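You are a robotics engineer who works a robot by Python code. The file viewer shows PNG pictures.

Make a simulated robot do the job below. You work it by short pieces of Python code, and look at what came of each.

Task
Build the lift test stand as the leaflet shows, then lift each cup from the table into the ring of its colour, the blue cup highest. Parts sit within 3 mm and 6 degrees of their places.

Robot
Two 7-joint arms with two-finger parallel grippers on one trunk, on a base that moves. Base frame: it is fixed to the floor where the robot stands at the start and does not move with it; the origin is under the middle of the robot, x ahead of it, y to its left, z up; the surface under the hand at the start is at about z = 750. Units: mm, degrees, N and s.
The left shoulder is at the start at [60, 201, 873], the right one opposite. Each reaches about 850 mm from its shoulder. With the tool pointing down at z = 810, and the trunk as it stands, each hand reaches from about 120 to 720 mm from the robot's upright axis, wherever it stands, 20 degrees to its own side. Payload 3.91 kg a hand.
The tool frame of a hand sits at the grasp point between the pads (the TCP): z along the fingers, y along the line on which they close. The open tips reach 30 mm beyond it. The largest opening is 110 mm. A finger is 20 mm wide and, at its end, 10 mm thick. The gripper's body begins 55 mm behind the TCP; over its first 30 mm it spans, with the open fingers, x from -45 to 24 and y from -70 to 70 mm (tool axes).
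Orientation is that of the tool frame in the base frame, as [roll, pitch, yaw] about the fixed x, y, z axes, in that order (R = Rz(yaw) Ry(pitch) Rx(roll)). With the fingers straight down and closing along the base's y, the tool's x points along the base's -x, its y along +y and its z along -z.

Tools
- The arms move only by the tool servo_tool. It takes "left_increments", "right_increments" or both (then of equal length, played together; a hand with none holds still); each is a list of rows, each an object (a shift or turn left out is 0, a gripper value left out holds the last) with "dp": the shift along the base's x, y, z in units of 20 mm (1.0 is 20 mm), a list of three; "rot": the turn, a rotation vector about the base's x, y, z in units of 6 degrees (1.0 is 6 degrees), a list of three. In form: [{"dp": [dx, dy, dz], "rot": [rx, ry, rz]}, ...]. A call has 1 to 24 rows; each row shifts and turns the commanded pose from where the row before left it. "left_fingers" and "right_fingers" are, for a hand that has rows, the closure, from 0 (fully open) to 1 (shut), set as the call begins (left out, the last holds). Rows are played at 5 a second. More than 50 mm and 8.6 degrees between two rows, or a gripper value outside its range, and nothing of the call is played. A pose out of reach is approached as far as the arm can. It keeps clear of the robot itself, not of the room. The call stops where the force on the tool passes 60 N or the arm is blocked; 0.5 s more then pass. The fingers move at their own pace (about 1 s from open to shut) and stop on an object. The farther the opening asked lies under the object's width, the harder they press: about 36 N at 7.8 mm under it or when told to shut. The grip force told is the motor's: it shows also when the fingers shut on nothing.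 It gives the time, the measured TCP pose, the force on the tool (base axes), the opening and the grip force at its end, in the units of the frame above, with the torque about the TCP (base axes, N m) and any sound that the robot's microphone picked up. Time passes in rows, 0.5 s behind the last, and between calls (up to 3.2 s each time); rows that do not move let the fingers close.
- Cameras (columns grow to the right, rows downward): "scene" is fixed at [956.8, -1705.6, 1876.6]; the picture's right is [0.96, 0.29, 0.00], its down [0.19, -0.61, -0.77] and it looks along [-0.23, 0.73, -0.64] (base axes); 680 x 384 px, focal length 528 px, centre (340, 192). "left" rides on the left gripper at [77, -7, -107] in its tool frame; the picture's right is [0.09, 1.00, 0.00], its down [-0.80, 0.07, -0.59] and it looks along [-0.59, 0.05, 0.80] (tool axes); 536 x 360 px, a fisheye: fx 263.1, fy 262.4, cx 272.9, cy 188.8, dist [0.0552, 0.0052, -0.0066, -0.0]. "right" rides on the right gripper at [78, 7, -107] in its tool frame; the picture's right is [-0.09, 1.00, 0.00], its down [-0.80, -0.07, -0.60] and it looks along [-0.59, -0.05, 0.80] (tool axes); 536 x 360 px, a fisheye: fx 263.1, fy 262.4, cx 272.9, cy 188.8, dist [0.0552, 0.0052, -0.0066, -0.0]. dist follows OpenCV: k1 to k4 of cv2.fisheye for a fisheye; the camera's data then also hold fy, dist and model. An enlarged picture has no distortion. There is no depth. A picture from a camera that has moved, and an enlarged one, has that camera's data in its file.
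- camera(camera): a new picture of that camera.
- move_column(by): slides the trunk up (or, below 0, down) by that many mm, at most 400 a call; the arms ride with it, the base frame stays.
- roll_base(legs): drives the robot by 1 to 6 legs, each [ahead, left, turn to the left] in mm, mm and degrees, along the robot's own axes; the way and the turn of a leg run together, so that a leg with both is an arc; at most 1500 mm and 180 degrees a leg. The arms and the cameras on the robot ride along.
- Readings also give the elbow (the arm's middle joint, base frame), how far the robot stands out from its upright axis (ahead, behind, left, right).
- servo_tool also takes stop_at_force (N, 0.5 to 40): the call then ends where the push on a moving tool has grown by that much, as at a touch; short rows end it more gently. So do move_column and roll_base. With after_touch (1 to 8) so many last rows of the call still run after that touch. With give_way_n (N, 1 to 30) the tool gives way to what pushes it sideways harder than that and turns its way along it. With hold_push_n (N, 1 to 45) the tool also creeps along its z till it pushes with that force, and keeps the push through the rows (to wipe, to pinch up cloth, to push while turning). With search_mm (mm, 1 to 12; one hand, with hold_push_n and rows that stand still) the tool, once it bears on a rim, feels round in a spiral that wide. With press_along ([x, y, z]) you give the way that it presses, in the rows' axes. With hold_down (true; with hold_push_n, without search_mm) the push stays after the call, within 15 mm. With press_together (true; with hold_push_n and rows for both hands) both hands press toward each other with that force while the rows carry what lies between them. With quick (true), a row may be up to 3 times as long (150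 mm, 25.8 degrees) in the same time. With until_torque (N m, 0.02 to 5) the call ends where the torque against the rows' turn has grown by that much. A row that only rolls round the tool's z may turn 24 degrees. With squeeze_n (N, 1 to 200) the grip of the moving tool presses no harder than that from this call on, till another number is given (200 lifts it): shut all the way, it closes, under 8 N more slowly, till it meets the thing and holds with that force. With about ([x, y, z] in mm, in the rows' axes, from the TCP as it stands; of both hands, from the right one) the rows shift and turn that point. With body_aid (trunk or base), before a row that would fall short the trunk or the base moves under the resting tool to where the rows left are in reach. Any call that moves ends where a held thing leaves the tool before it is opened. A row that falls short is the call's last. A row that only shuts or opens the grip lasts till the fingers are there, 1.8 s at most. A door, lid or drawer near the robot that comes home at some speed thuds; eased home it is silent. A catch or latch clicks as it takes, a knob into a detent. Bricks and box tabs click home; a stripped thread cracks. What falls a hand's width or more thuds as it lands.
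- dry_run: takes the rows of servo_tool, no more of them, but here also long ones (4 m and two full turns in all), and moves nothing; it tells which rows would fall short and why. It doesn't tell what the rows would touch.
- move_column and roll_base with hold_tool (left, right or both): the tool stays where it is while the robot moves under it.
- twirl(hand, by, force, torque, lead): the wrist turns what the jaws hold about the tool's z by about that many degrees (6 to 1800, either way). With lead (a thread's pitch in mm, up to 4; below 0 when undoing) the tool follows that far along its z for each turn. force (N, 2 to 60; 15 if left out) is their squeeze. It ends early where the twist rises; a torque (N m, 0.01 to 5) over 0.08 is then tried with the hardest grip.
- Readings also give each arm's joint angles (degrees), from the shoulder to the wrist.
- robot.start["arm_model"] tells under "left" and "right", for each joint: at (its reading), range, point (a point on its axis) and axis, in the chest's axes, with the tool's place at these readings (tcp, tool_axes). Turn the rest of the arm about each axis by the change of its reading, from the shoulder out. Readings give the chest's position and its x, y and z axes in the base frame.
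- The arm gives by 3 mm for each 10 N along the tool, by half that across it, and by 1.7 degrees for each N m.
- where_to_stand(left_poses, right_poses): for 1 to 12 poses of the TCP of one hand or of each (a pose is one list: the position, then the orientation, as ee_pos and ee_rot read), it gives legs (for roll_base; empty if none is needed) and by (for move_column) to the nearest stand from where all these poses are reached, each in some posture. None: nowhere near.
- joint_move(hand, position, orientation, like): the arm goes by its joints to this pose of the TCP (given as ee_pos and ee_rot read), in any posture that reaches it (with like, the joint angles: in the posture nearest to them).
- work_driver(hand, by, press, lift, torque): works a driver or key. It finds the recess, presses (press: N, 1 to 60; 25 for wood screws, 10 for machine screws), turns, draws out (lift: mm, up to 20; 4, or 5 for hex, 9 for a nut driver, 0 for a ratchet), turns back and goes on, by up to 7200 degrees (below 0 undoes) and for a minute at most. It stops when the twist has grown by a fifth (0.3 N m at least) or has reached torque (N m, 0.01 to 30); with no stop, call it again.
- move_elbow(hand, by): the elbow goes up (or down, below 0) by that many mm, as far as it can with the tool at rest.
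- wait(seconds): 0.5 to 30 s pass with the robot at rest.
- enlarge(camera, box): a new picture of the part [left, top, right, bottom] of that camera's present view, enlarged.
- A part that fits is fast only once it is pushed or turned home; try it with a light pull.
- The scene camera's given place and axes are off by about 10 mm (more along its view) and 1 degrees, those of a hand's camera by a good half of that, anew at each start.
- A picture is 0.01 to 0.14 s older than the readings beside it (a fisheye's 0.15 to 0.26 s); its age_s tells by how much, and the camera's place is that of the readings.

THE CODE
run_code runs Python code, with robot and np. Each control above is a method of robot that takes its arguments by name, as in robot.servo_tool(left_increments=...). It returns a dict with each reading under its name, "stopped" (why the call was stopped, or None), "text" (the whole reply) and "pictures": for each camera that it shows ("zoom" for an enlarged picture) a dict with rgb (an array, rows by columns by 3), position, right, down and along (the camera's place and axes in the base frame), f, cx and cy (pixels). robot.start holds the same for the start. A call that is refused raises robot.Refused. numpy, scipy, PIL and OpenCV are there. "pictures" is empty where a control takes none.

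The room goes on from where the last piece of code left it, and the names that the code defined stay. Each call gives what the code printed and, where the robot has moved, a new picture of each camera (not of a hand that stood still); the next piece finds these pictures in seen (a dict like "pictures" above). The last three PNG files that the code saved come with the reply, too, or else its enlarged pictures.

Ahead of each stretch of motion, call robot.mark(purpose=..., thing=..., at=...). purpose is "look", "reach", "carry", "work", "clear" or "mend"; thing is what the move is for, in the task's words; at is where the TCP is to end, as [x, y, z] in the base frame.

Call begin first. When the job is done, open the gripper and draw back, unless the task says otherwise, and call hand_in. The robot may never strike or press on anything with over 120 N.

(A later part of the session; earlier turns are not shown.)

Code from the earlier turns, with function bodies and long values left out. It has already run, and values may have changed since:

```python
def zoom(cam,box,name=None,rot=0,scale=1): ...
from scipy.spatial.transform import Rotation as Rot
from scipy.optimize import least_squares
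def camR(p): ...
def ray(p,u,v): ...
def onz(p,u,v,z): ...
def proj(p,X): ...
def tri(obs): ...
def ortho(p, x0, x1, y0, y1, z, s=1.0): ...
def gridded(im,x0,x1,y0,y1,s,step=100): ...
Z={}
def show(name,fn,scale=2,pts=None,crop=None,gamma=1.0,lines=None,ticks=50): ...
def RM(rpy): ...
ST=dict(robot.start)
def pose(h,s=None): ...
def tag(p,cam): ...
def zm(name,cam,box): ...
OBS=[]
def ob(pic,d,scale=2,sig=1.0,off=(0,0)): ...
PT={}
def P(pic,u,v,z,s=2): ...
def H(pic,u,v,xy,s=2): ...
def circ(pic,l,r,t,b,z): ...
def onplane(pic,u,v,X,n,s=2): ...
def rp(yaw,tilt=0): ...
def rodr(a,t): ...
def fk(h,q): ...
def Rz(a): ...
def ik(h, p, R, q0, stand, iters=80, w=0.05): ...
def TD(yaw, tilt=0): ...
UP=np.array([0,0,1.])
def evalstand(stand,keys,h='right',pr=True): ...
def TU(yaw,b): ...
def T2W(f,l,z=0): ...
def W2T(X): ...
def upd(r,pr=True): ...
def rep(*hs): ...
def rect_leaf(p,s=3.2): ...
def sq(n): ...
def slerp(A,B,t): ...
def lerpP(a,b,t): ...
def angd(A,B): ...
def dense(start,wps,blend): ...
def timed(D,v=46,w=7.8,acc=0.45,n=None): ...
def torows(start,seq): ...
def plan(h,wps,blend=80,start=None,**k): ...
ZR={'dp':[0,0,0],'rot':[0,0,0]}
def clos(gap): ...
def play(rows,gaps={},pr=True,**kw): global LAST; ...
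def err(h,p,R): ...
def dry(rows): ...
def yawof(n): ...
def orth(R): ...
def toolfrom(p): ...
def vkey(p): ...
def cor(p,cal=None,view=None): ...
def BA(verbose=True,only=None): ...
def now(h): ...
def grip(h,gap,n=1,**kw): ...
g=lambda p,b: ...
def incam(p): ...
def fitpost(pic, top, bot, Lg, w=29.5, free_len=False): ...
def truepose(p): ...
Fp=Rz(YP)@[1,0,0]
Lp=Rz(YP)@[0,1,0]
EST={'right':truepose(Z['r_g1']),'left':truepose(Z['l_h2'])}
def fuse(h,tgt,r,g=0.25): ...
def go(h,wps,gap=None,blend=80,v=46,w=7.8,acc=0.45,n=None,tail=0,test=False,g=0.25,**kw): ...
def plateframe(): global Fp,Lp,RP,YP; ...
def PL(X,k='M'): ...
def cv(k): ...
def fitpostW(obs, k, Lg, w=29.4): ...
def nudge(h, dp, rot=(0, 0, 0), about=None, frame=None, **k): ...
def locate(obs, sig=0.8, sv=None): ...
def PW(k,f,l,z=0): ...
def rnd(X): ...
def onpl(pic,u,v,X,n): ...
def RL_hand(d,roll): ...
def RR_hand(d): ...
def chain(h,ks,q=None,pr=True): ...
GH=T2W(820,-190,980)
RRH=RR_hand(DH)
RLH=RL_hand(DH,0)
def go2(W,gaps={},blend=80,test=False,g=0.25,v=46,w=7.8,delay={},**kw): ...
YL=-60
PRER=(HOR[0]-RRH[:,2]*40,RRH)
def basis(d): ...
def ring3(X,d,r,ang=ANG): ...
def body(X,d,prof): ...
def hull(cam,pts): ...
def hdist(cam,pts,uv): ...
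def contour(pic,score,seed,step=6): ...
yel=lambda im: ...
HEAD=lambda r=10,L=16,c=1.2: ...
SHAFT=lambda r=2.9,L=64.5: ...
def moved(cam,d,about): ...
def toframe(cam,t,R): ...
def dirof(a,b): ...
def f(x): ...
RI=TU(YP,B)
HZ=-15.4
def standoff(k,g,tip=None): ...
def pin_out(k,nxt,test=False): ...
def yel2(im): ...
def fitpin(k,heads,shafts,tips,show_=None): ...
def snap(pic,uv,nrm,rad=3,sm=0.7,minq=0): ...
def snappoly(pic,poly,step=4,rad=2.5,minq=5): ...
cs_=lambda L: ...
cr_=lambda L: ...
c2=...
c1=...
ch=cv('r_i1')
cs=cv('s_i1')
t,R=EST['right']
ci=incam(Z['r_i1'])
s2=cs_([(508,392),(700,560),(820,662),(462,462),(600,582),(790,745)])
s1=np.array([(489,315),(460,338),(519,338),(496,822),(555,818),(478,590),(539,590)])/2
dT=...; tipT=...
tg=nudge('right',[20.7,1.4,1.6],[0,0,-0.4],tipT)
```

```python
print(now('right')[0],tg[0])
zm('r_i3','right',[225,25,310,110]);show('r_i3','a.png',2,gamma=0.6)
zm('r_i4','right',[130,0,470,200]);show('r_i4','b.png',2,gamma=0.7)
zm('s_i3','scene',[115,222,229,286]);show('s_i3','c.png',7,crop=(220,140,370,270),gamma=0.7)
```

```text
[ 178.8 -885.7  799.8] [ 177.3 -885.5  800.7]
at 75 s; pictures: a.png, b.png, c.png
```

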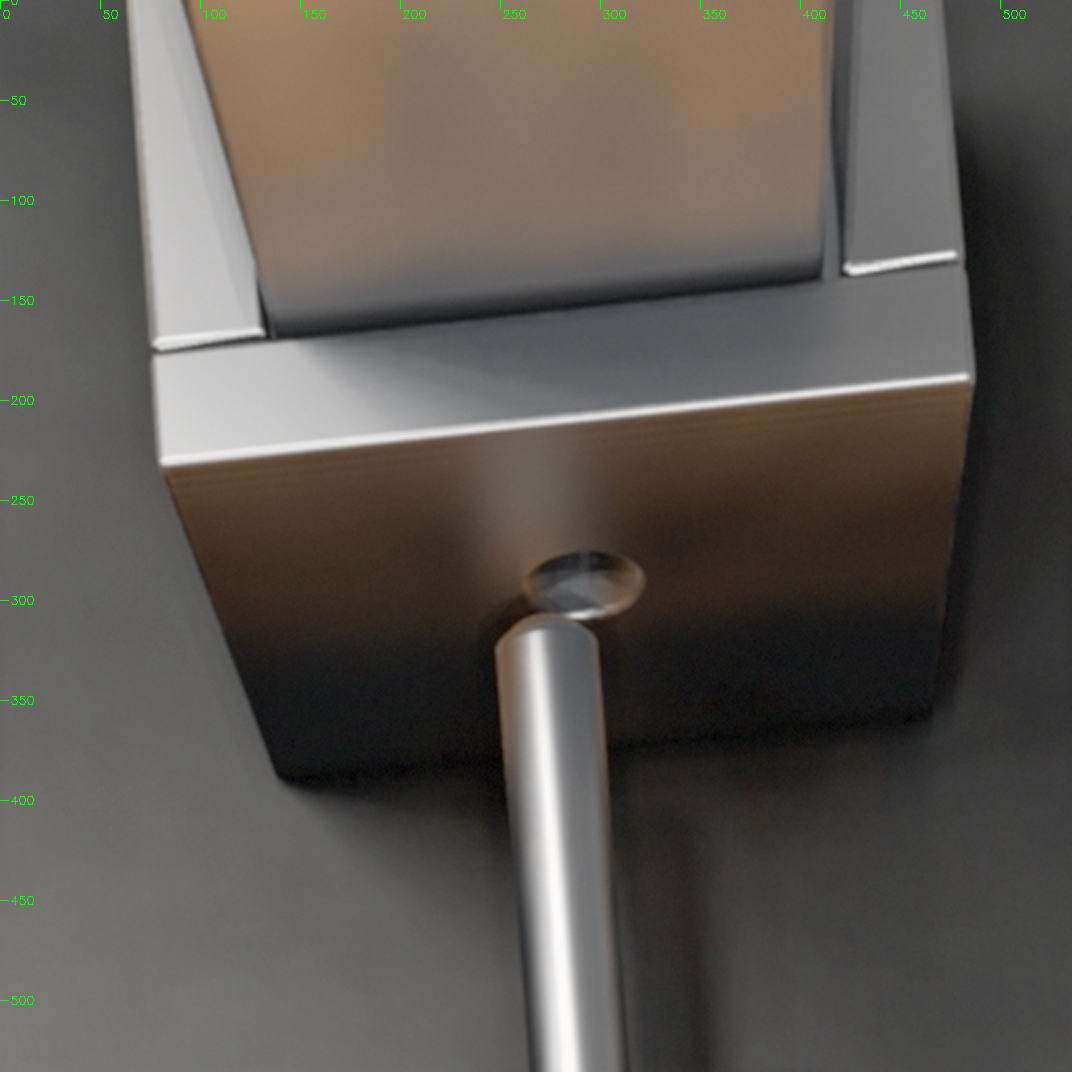

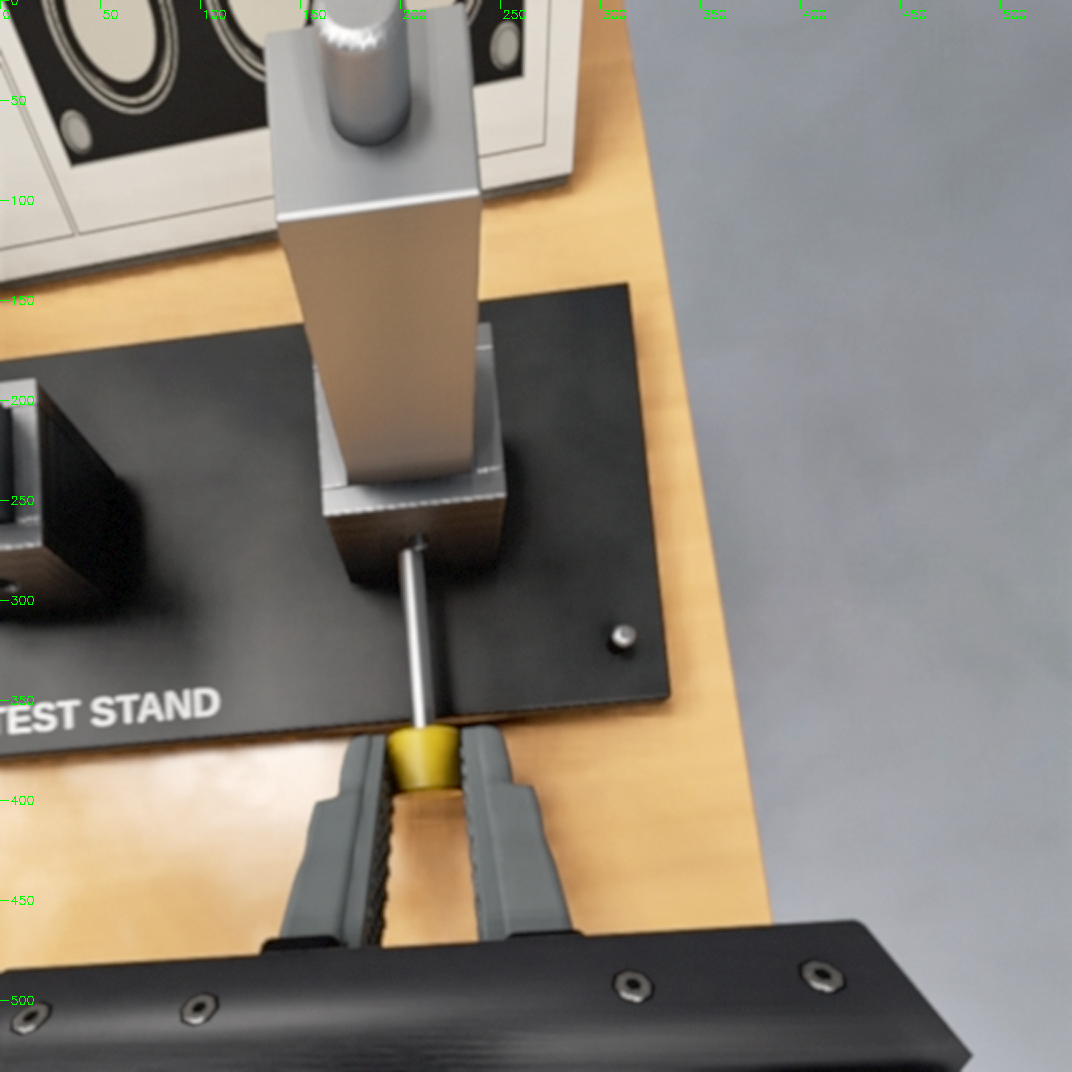

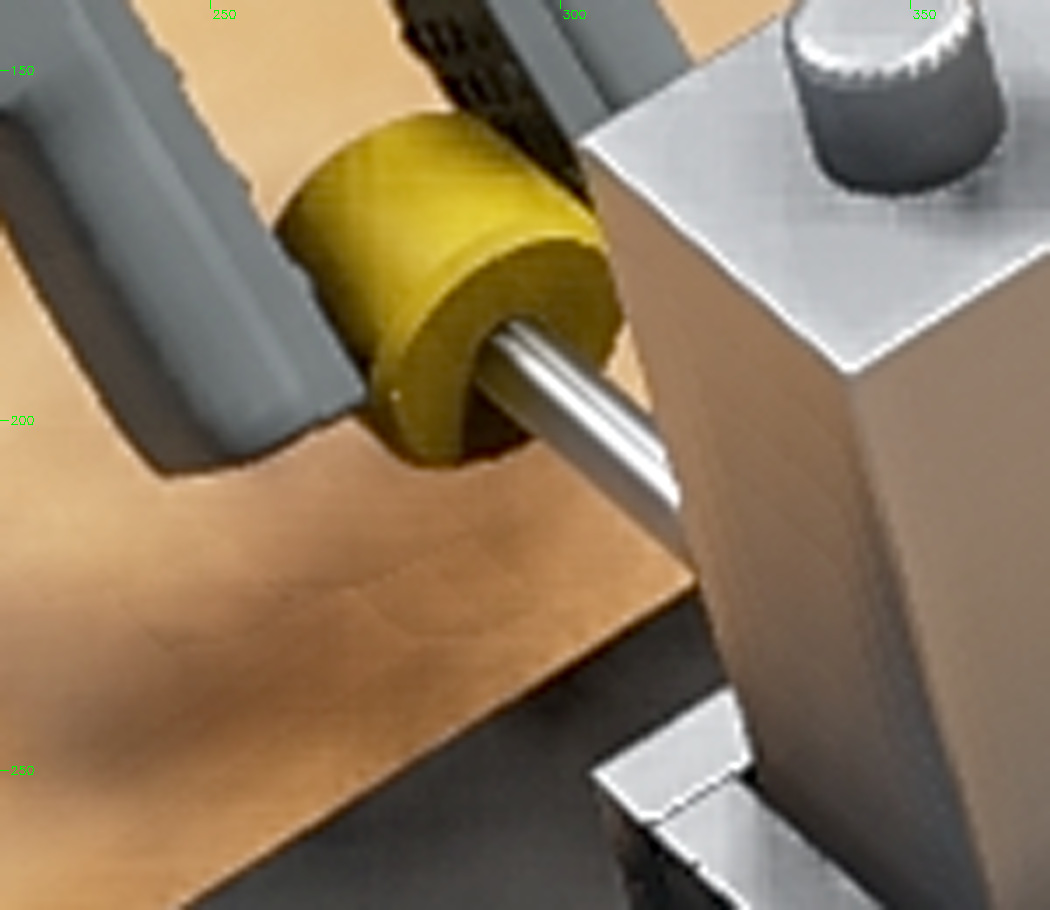

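```python
EST['right']=locate([('r_i3',PW('R',-22,22),160,467),('r_i3',PW('R',-22,-22),975,378),('r_i4',PW('R',22,-22),491,322),('r_i4','studR',625,634),('r_i4','pfr',670,696),('r_i4','pbr',628,283),('r_i4',PW('M',-22,-22),42,547),('r_i4',PW('M',22,-22),37,378)])
t,R=EST['right'];print('err plate axes',(t-tg[0])@RP,np.round(np.degrees(Rot.from_matrix(R@tg[1].T).as_rotvec())@RP,2).tolist())
print('tip',PL(t+R@tipT,'R').round(2).tolist(),'hole',[PL(onpl('r_i3',u,v,PW('R',-22,0),Fp),'R').round(1) for u,v in((585,584),(524,589),(646,579))])
print('tip px',proj(cv('r_i3'),t+R@tipT)*2)
print('scene head',(proj(cv('s_i3'),t+R@(tipT-dT*50))[0]-(220,140))*7,'seen (510,350)')
```

```text
view [-1.05, 2.32, 0.36, 0.04, -0.09, -0.03] res [-0.7, 0.1, 0.9, 0.6, -0.4, -0.1, -1.0, -0.1, -0.1, 0.2, -0.2, -0.8, 0.1, -1.3, -0.2, 0.0]
err plate axes [-0.5  2.2 -0.6] [0.13, -0.03, -0.12]
tip [-24.38, 2.17, -16.3] hole [array([-22. ,  -0.1, -15.7]), array([-22. ,   3.5, -15.5]), array([-22. ,  -3.7, -15.8])]
tip px [[550.5 632.4]]
scene head [503.7 336. ] seen (510,350)
at 75 s; pictures: none, as the robot has not moved
```

```python
tg=nudge('right',[1.2,-2.1,1.0],[0,0,0],tipT)
go('right',[tg],n=2,g=0)
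```

```text
t 76.0 stopped None
   ["right joints allow a turn about the tool's z of: [130.0, -210.0]"]
right pos [178.6, -887.3, 800.2] rot [179.7, -39.8, -25.6] F [-0.8, 0.2, -0.6] M [0.05, 0.01, -0.01] gap 18.0 grip 36.3 q [87.8, 61.3, -38.1, 61.4, 81.4, 79.9, 39.6]
base [408.3, -188.3, -21.6] chest [408.9, -193.4, 1101.3]
  err [ 0.6 -1.5 -1. ] [0.06, 0.36, -0.03]
at 76 s; pictures: scene
```

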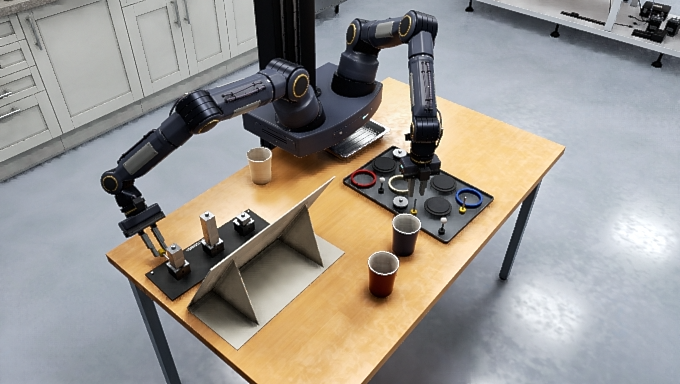

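```python
print(now('right')[0],tg[0])
zm('r_i5','right',[225,25,310,110]);show('r_i5','a.png',2,gamma=0.6)
zm('s_i5','scene',[115,222,229,286]);show('s_i5','c.png',7,crop=(220,140,370,270),gamma=0.7)
```

```text
[ 178.5 -888.3  801. ] [ 178.  -885.8  801.2]
at 76 s; pictures: a.png, c.png
```

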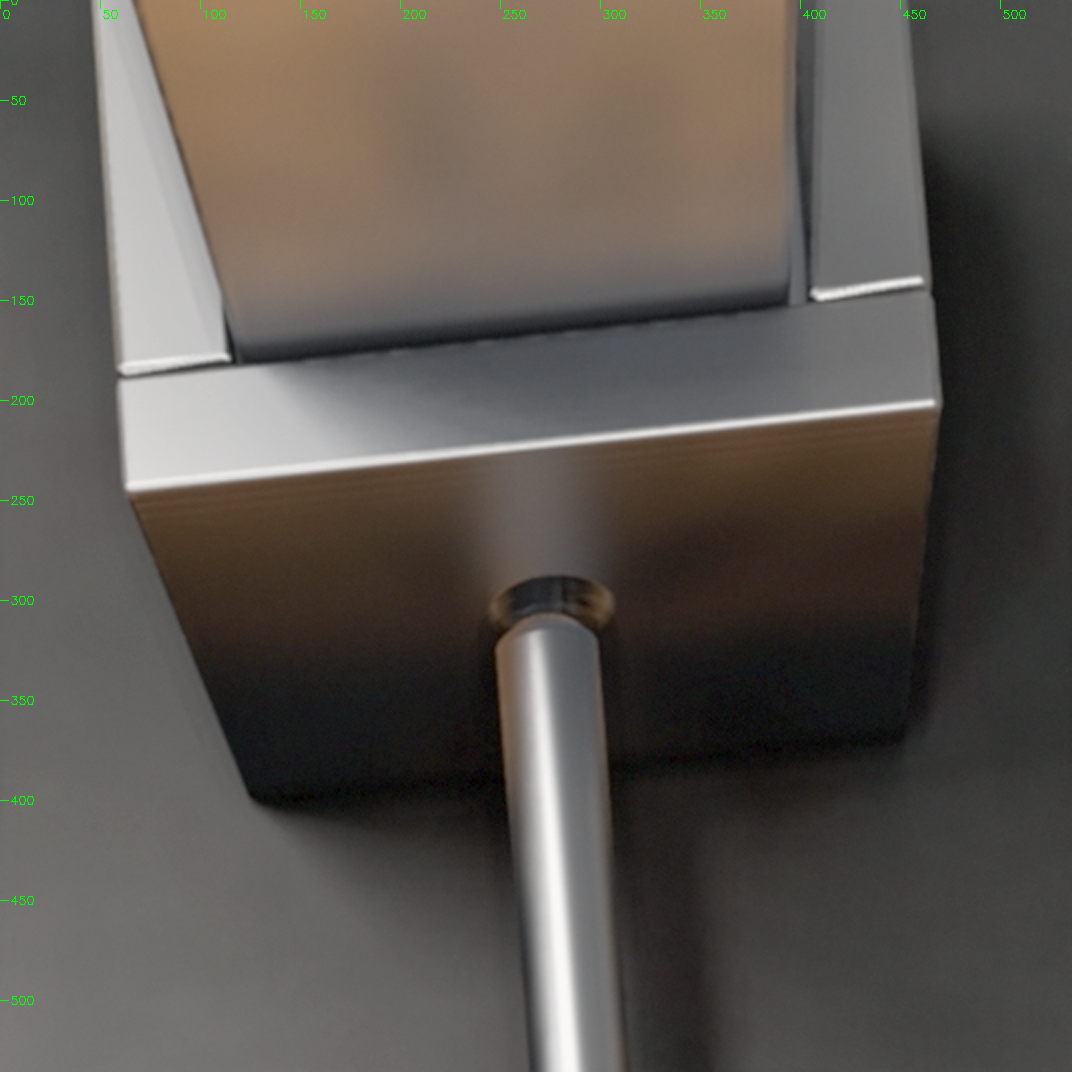

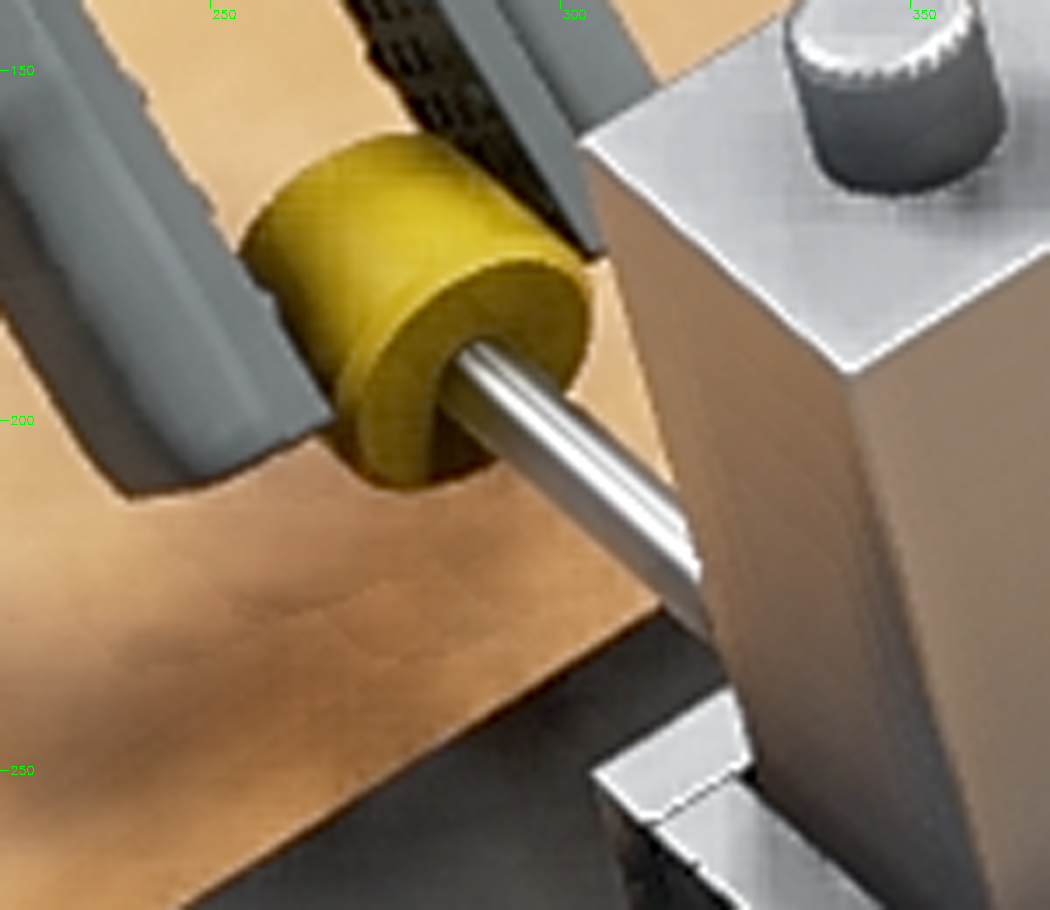

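```python
def steps(h,vecs,**kw):
    t,R=EST[h];rows=[{'dp':(np.array(v)/20).round(4).tolist(),'rot':[0,0,0]} for v in vecs];tg=(t+np.sum(vecs,0),R)
    r=play({h:rows},**kw);rep(h);print('  moved',((pose(h)[0]-t)@RP).round(1),'of',((tg[0]-t)@RP).round(1));fuse(h,tg,r,0.3);return r
S_=[1.5]*7+[4.3]*6+[1.7]*3+[3]*2+[1.5]*3
vec=[Fp*s for s in S_];vec[0]=vec[0]+UP*0.3
robot.mark(purpose='work',thing='first pin',at=rnd(EST['right'][0]+Fp*51))
steps('right',vec,stop_at_force=6)
```

```text
t 80.5 stopped None
   ["right joints allow a turn about the tool's z of: [130.0, -210.0]"]
right pos [225.5, -907.6, 799.7] rot [179.7, -39.6, -25.7] F [-2.4, 0.8, -0.2] M [0.06, 0.04, 0.0] gap 18.0 grip 36.1 q [82.2, 59.3, -37.1, 64.9, 81.6, 75.3, 41.5]
base [408.2, -188.3, -21.6] chest [408.8, -193.7, 1101.2]
  moved [52.3  0.5 -1.5] of [51.9  0.   0.3]
at 81 s; pictures: scene, right
```

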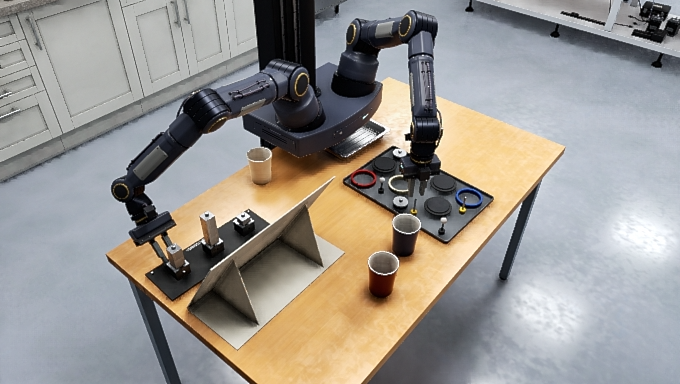

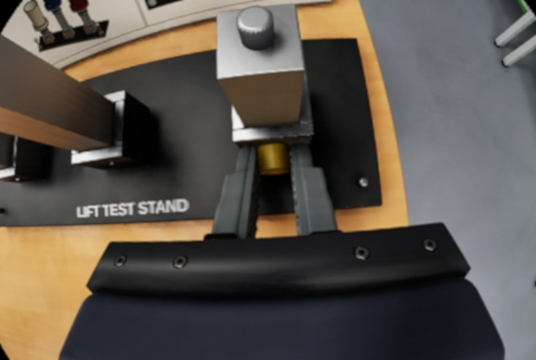

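```python
print(now('right')[0],now('left')[0])
zm('r_i6','right',[225,100,320,195]);show('r_i6','a.png',1.6,gamma=0.55)
zm('s_i6','scene',[115,222,229,286]);show('s_i6','c.png',2,gamma=0.7)
zm('l_p3','left',[190,20,460,200]);show('l_p3','b.png',2,gamma=0.7)
```

```text
[ 224.4 -908.2  801.3] [ 833.5 -492.3  868.4]
at 81 s; pictures: a.png, c.png, b.png
```

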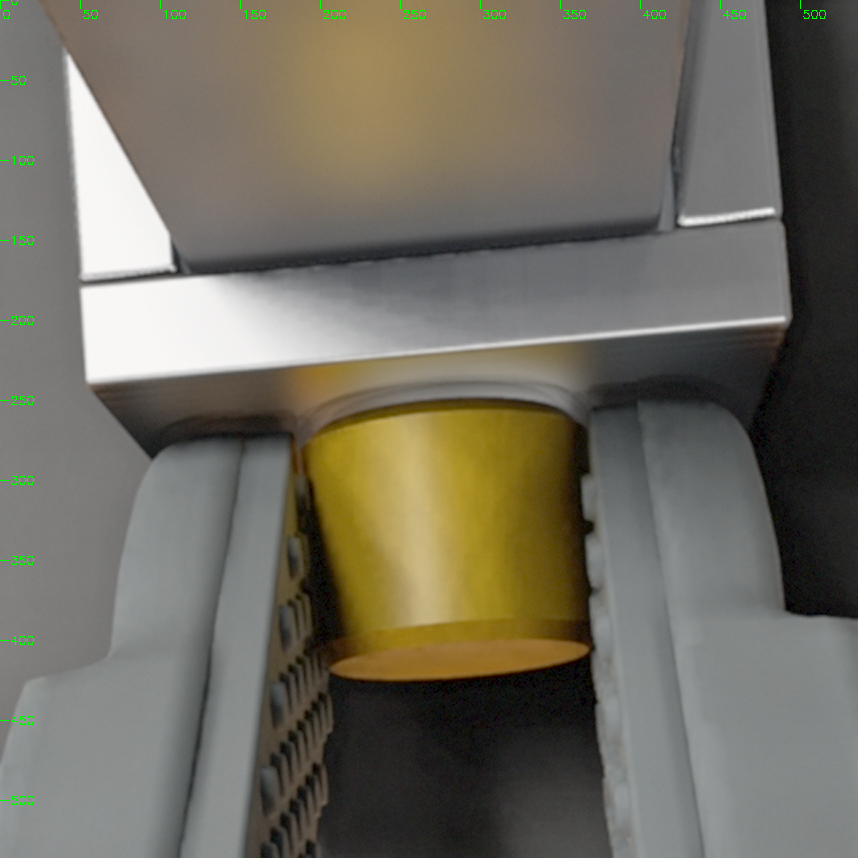

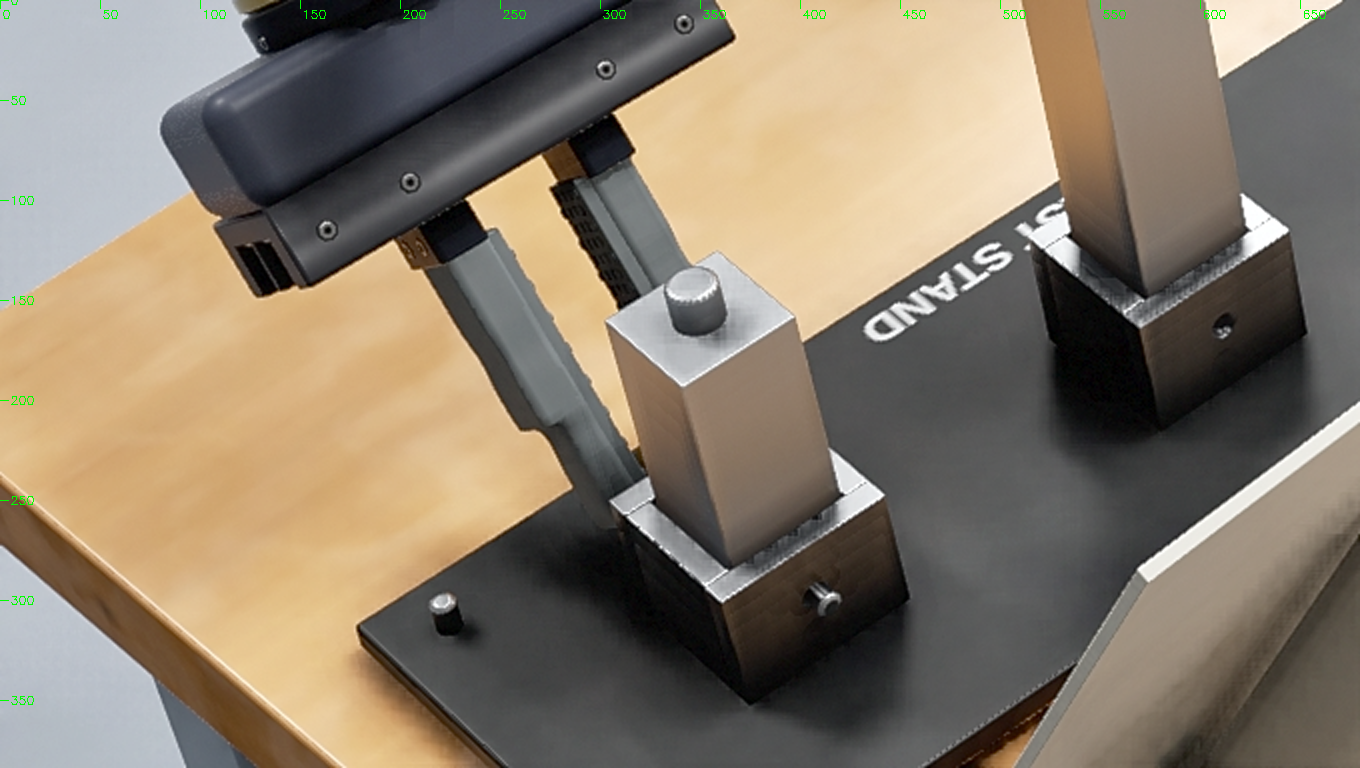

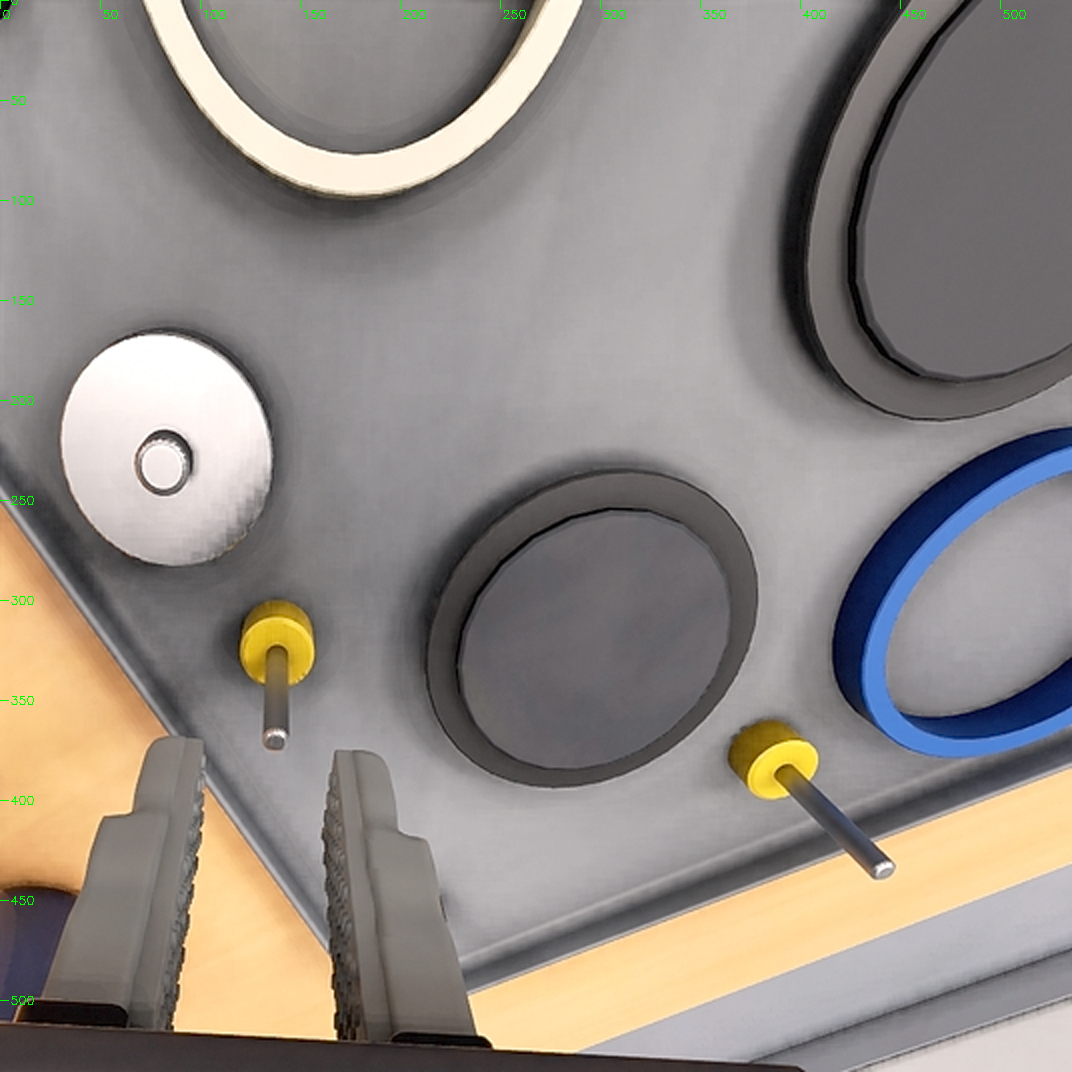

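```python
EST['left']=locate([('l_p3','cellC',162,466),('l_p3','pin2',275,740),('l_p3','pin3',883,870)])
FLOOR=753.9
def pin_pick(p,name):
    rl,sl=plan('left',[(p+[0,0,28],TD(YL)),(p+[0,0,3],TD(YL))],15,start=EST['left'],v=25)
    robot.mark(purpose='reach',thing=name,at=rnd(p+[0,0,3]))
    r=play({'left':rl,'right':[ZR]*len(rl)},{'right':40});rep('left','right');err('left',*sl[-1]);fuse('left',sl[-1],r,0.3)
    grip('left',0);assert 4<ST['left_finger_gap']<7
    EST['left']=lerpP(EST['left'],lerpP(pose('left'),now('left'),0.5),0.5);t0,R0_=EST['left']
    gL=R0_.T@(np.array([p[0],p[1],FLOOR+3.5])-t0);gL[1]=0;print(gL)
    HOL=(GH-RLH@gL,RLH);t,R=EST['right']
    W={'left':[(t0+[0,0,105],R0_,50),HOL],'right':[(t-R[:,2]*85,R,50),(T2W(590,-450,975),slerp(R,RRH,0.4),110),(PRER[0]-RRH[:,2]*45,RRH,40),PRER]}
    robot.mark(purpose='carry',thing=name,at=rnd(HOL[0]))
    go2(W)
pin_pick(PT['pin2'],'second pin')
```

```text
view [0.15, 1.18, 0.36, 0.03, 0.0, 0.05] res [-0.5, -0.4, 0.7, 0.3, 0.3, -0.2]
t 82.1 stopped None
   ["left joints allow a turn about the tool's z of: [200.0, -200.0]", "right joints allow a turn about the tool's z of: [130.0, -210.0]"]
left pos [836.1, -487.9, 823.0] rot [-179.8, 0.3, 120.2] F [0.1, -1.0, 0.3] M [0.02, 0.02, -0.02] gap 23.9 grip 0.0 q [-30.4, 78.4, 2.1, 63.9, -24.8, 50.8, 10.7]
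right pos [224.6, -907.7, 801.6] rot [-180.0, -39.5, -25.5] F [-1.2, 0.5, 0.1] M [0.03, 0.0, 0.06] gap 40.2 grip 0.0 q [82.1, 59.3, -37.2, 64.7, 81.4, 75.5, 41.7]
base [408.3, -188.3, -21.6] chest [408.9, -193.4, 1101.3]
  err [1.2 1.7 0.8] [-0.36, 0.02, 0.2]
t 82.8 stopped None
   ["left joints allow a turn about the tool's z of: [200.0, -200.0]"]
left pos [836.3, -488.1, 823.1] rot [-180.0, 0.2, 119.7] F [0.0, -0.1, 0.2] M [0.0, -0.01, -0.01] gap 5.0 grip 35.7 q [-30.3, 78.4, 2.2, 63.7, -24.9, 51.0, 10.2]
base [408.3, -188.3, -21.6] chest [408.9, -193.4, 1101.3]
[-0.2  0.  65. ]
t 86.9 stopped None
   ["left joints allow a turn about the tool's z of: [210.0, -230.0]", "right joints allow a turn about the tool's z of: [140.0, -220.0]"]
left pos [724.8, -436.1, 997.5] rot [-105.1, 0.0, 142.8] F [0.5, 0.3, -0.1] M [0.03, -0.04, -0.01] gap 5.0 grip 35.9 q [21.7, 68.8, 49.6, 104.2, 17.3, 31.9, -20.5]
right pos [659.1, -526.6, 1019.8] rot [-179.8, -54.7, 52.8] F [0.2, 0.7, -0.4] M [0.01, 0.02, -0.03] gap 40.2 grip 0.1 q [16.9, 15.1, -17.4, 123.2, 46.3, 60.9, 38.8]
base [408.2, -188.3, -21.6] chest [409.8, -191.1, 1100.8]
  err [-0.4 -0.5  0.7] [0.08, -0.06, 0.0]
  err [3.4 0.9 3.1] [-0.17, 0.27, 0.16]
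at 87 s; pictures: scene, right, left
```

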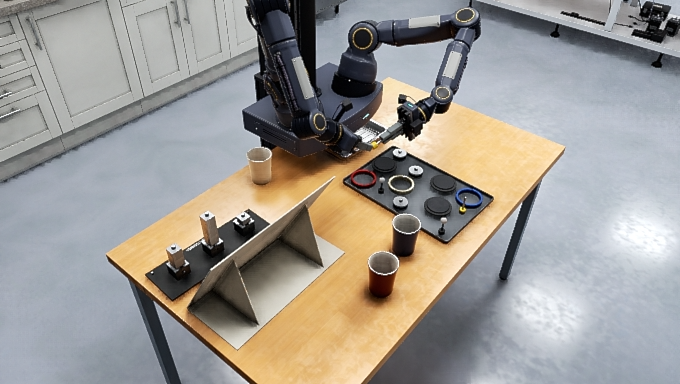

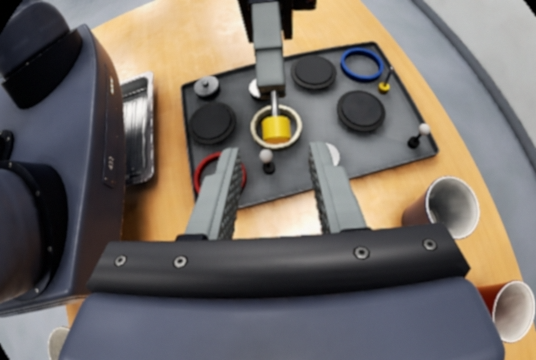

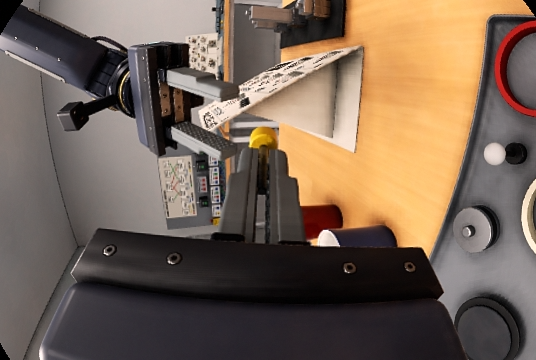

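```python
print(now('left')[0],now('right')[0])
zm('r_o3','right',[222,70,332,180]);show('r_o3','a.png',2,gamma=0.8)
zm('l_o3','left',[205,85,305,185]);show('l_o3','b.png',2,gamma=0.8)
zm('s_o3','scene',[135,200,275,296]);show('s_o3','c.png',2,gamma=0.7)
```

```text
[ 725.1 -435.9  997.2] [ 657.4 -525.9 1018.4]
at 87 s; pictures: a.png, b.png, c.png
```

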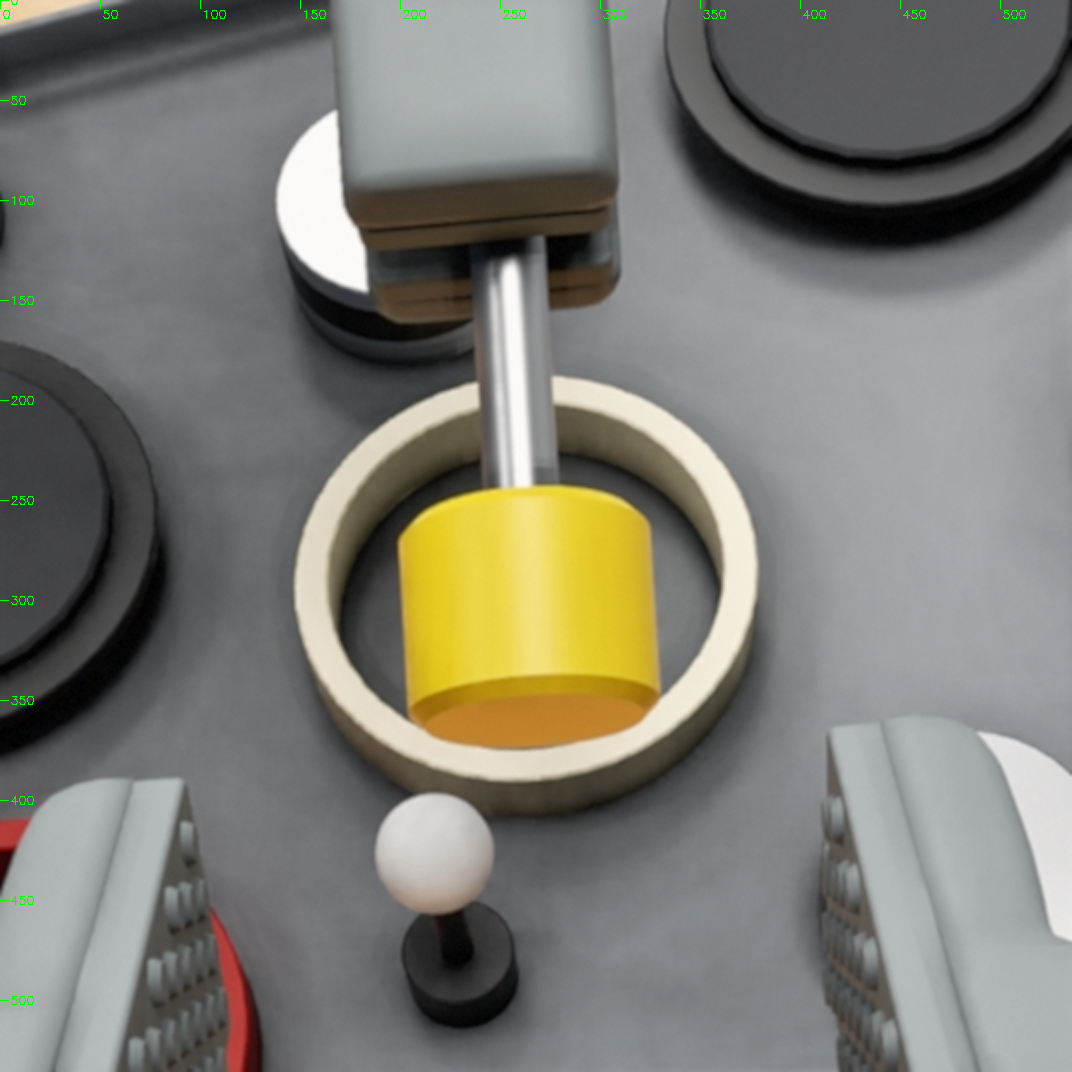

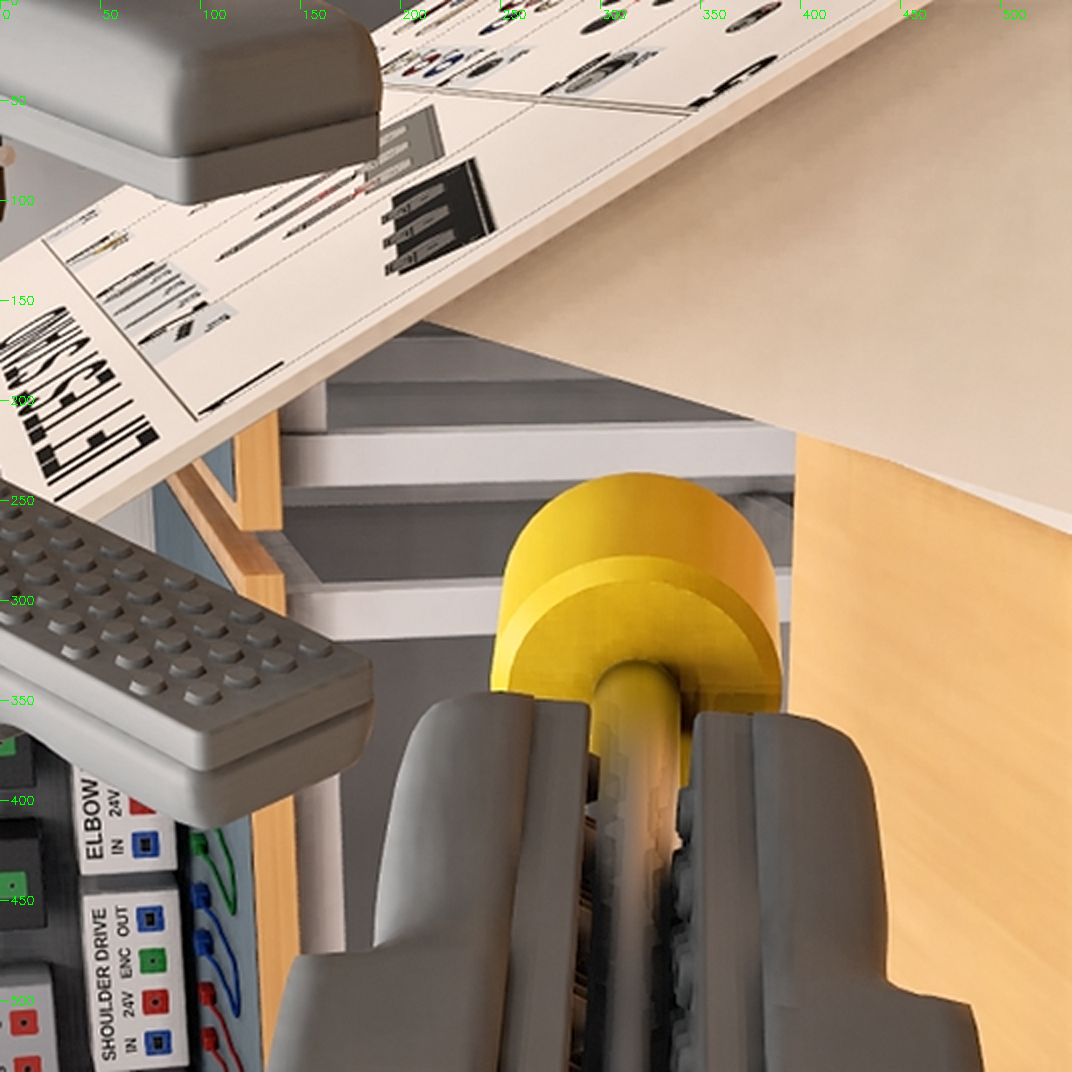

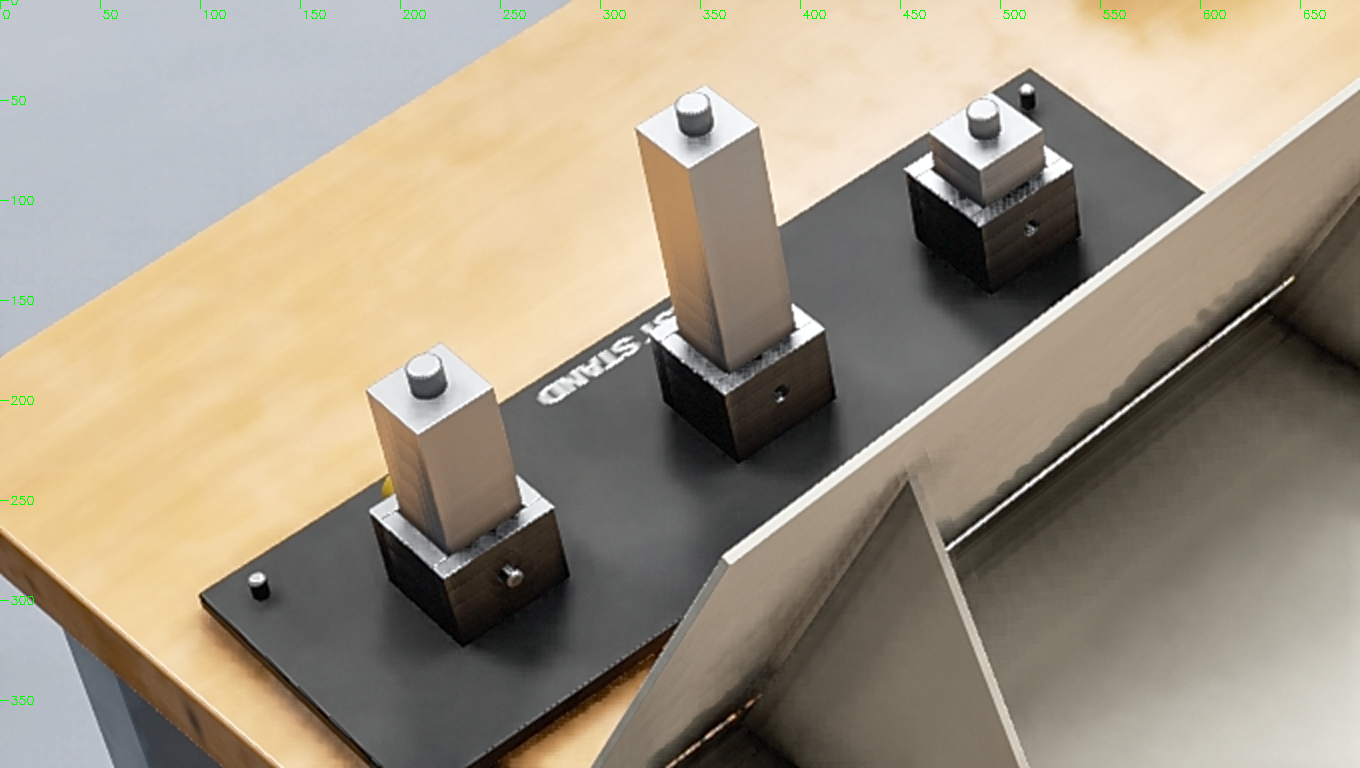

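```python
def handfit(rp,lp,seedr,seedl,shr,corners):
    cR=contour(rp,yel,seedr);cL=contour(lp,yel,seedl);cL=cL[cL[:,1]<340]
    tR,RR=toolfrom(Z[rp]);camr=incam(Z[rp]);caml=toframe(cor(Z[lp]),tR,RR);tl,Rl=toolfrom(Z[lp]);tl=RR.T@(tl-tR);Rl=RR.T@Rl
    shr=np.array(shr)/2
    def f(x):
        X=x[:3];d=dirof(x[3],x[4]);cl=moved(caml,x[5:11],tl);hd=body(X,d,HEAD(x[11],x[12]))
        dR=Rot.from_rotvec(np.radians(x[8:11])).as_matrix();yl=(dR@Rl)[:,1];o=tl+x[5:8];g=ST['right_finger_gap']/2+0.9
        return np.concatenate([hdist(camr,hd,cR)/3,hdist(cl,hd,cL)/3,hdist(camr,body(X,d,SHAFT()),shr)/.7,((proj(cl,[[10,g,30],[-10,g,30]])-np.array(corners)/2)/4).ravel(),x[5:11]/[1.1,1.1,1.1,.17,.17,.17],[(x[11]-10)/.15,(x[12]-16)/.5,(X+d*45-o)@yl/.2,d@yl/.004]])
    s=least_squares(f,[0,0,64,0,0,0,0,0,0,0,0,10,16],loss='soft_l1');x=s.x;print(np.round(x,2).tolist(),np.round(s.fun[-18:],1).tolist(),'cost',round(s.cost,1))
    G=x[:3]+dirof(x[3],x[4])*3.5;print('G in right tool',G);return G
handfit('r_o1','l_o1',(510,580),(640,520),[(447,260),(463,440),(524,260),(538,435)],[(232,733),(401,657)])
G=handfit('r_o3','l_o3',(530,610),(640,520),[(473,300),(484,480),(549,300),(559,478)],[(201,737),(372,661)])
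def take(G,name):
    assert np.linalg.norm(G-[0,0,64])<7
    t,R=EST['right'];tg=(t+R@(G-[0.3,0,24.5]),R)
    robot.mark(purpose='reach',thing=name,at=rnd(tg[0]))
    go('right',[tg],v=20,g=0.2)
    grip('right',0);rep('left')
take(G,'second pin')
```

```text
[-0.99, 0.13, 62.3, 0.05, -0.64, 1.47, -1.18, 0.09, 0.01, 0.05, 0.01, 9.93, 16.22] [0.9, -0.6, 1.8, 1.9, -0.1, 0.2, 0.8, 0.1, 1.3, -1.1, 0.1, 0.1, 0.3, 0.1, -0.5, 0.4, -0.8, 0.5] cost 23.9
G in right tool [ 1.7  0.1 64.5]
[-3.83, 1.1, 62.01, -0.1, 0.79, 2.14, -0.15, 2.42, -0.01, 0.1, 0.01, 9.85, 16.02] [1.3, 0.2, 1.1, 1.4, 1.0, -0.8, 1.9, -0.6, 1.9, -0.1, 2.2, -0.0, 0.6, 0.0, -1.0, 0.0, 0.2, 1.0] cost 53.3
G in right tool [-1.2  1.2 64.3]
t 88.2 stopped None
   ["right joints allow a turn about the tool's z of: [140.0, -320.0]"]
right pos [674.8, -501.1, 994.2] rot [-179.8, -54.7, 52.7] F [0.8, -0.1, -0.2] M [0.0, -0.01, -0.02] gap 40.2 grip 0.1 q [15.5, 19.8, -14.7, 125.6, 52.3, 54.7, 34.6]
base [408.3, -188.3, -21.6] chest [409.9, -191.2, 1100.8]
  err [-1.8  1.6  0.8] [-0.13, 0.2, 0.02]
t 89.2 stopped None
   ["right joints allow a turn about the tool's z of: [140.0, -320.0]"]
right pos [676.2, -501.7, 996.2] rot [-179.6, -54.7, 52.5] F [0.8, -1.5, 0.1] M [-0.1, 0.07, -0.09] gap 18.4 grip 35.9 q [15.4, 19.8, -14.6, 125.5, 52.4, 54.6, 34.8]
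base [408.3, -188.3, -21.6] chest [409.9, -191.2, 1100.8]
left pos [724.3, -435.8, 997.3] rot [-105.1, -0.1, 142.5] F [-2.8, 1.1, 0.4] M [0.07, 0.01, -0.11] gap 5.0 grip 35.9 q [21.5, 68.8, 49.5, 104.2, 17.2, 32.2, -20.4]
base [408.3, -188.3, -21.6] chest [409.9, -191.2, 1100.8]
at 89 s; pictures: scene, right
```

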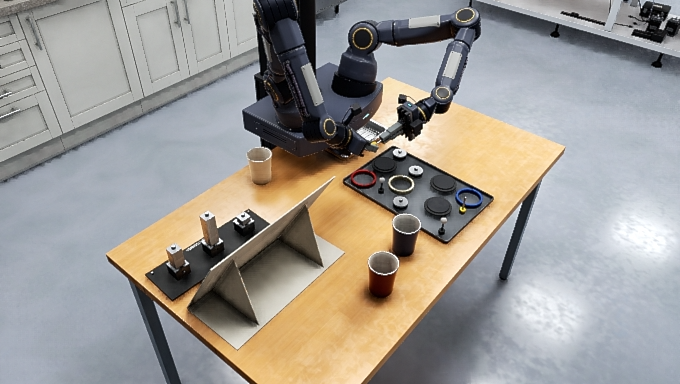

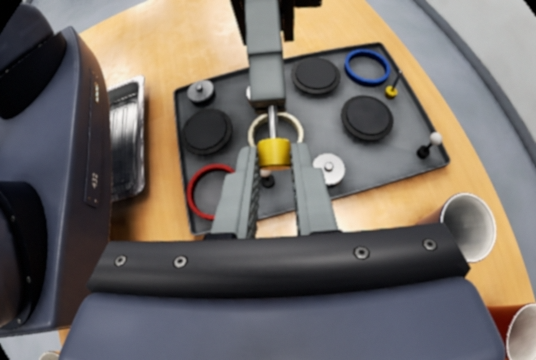

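```python
print(now('left')[0],now('right')[0])
zm('r_o4','right',[222,70,332,180]);show('r_o4','a.png',2,gamma=0.8)
zm('l_o4','left',[205,85,305,185]);show('l_o4','b.png',1.5,gamma=0.8)
```

```text
[ 725.1 -436.   997.3] [ 676.1 -503.4  995.6]
at 89 s; pictures: a.png, b.png
```

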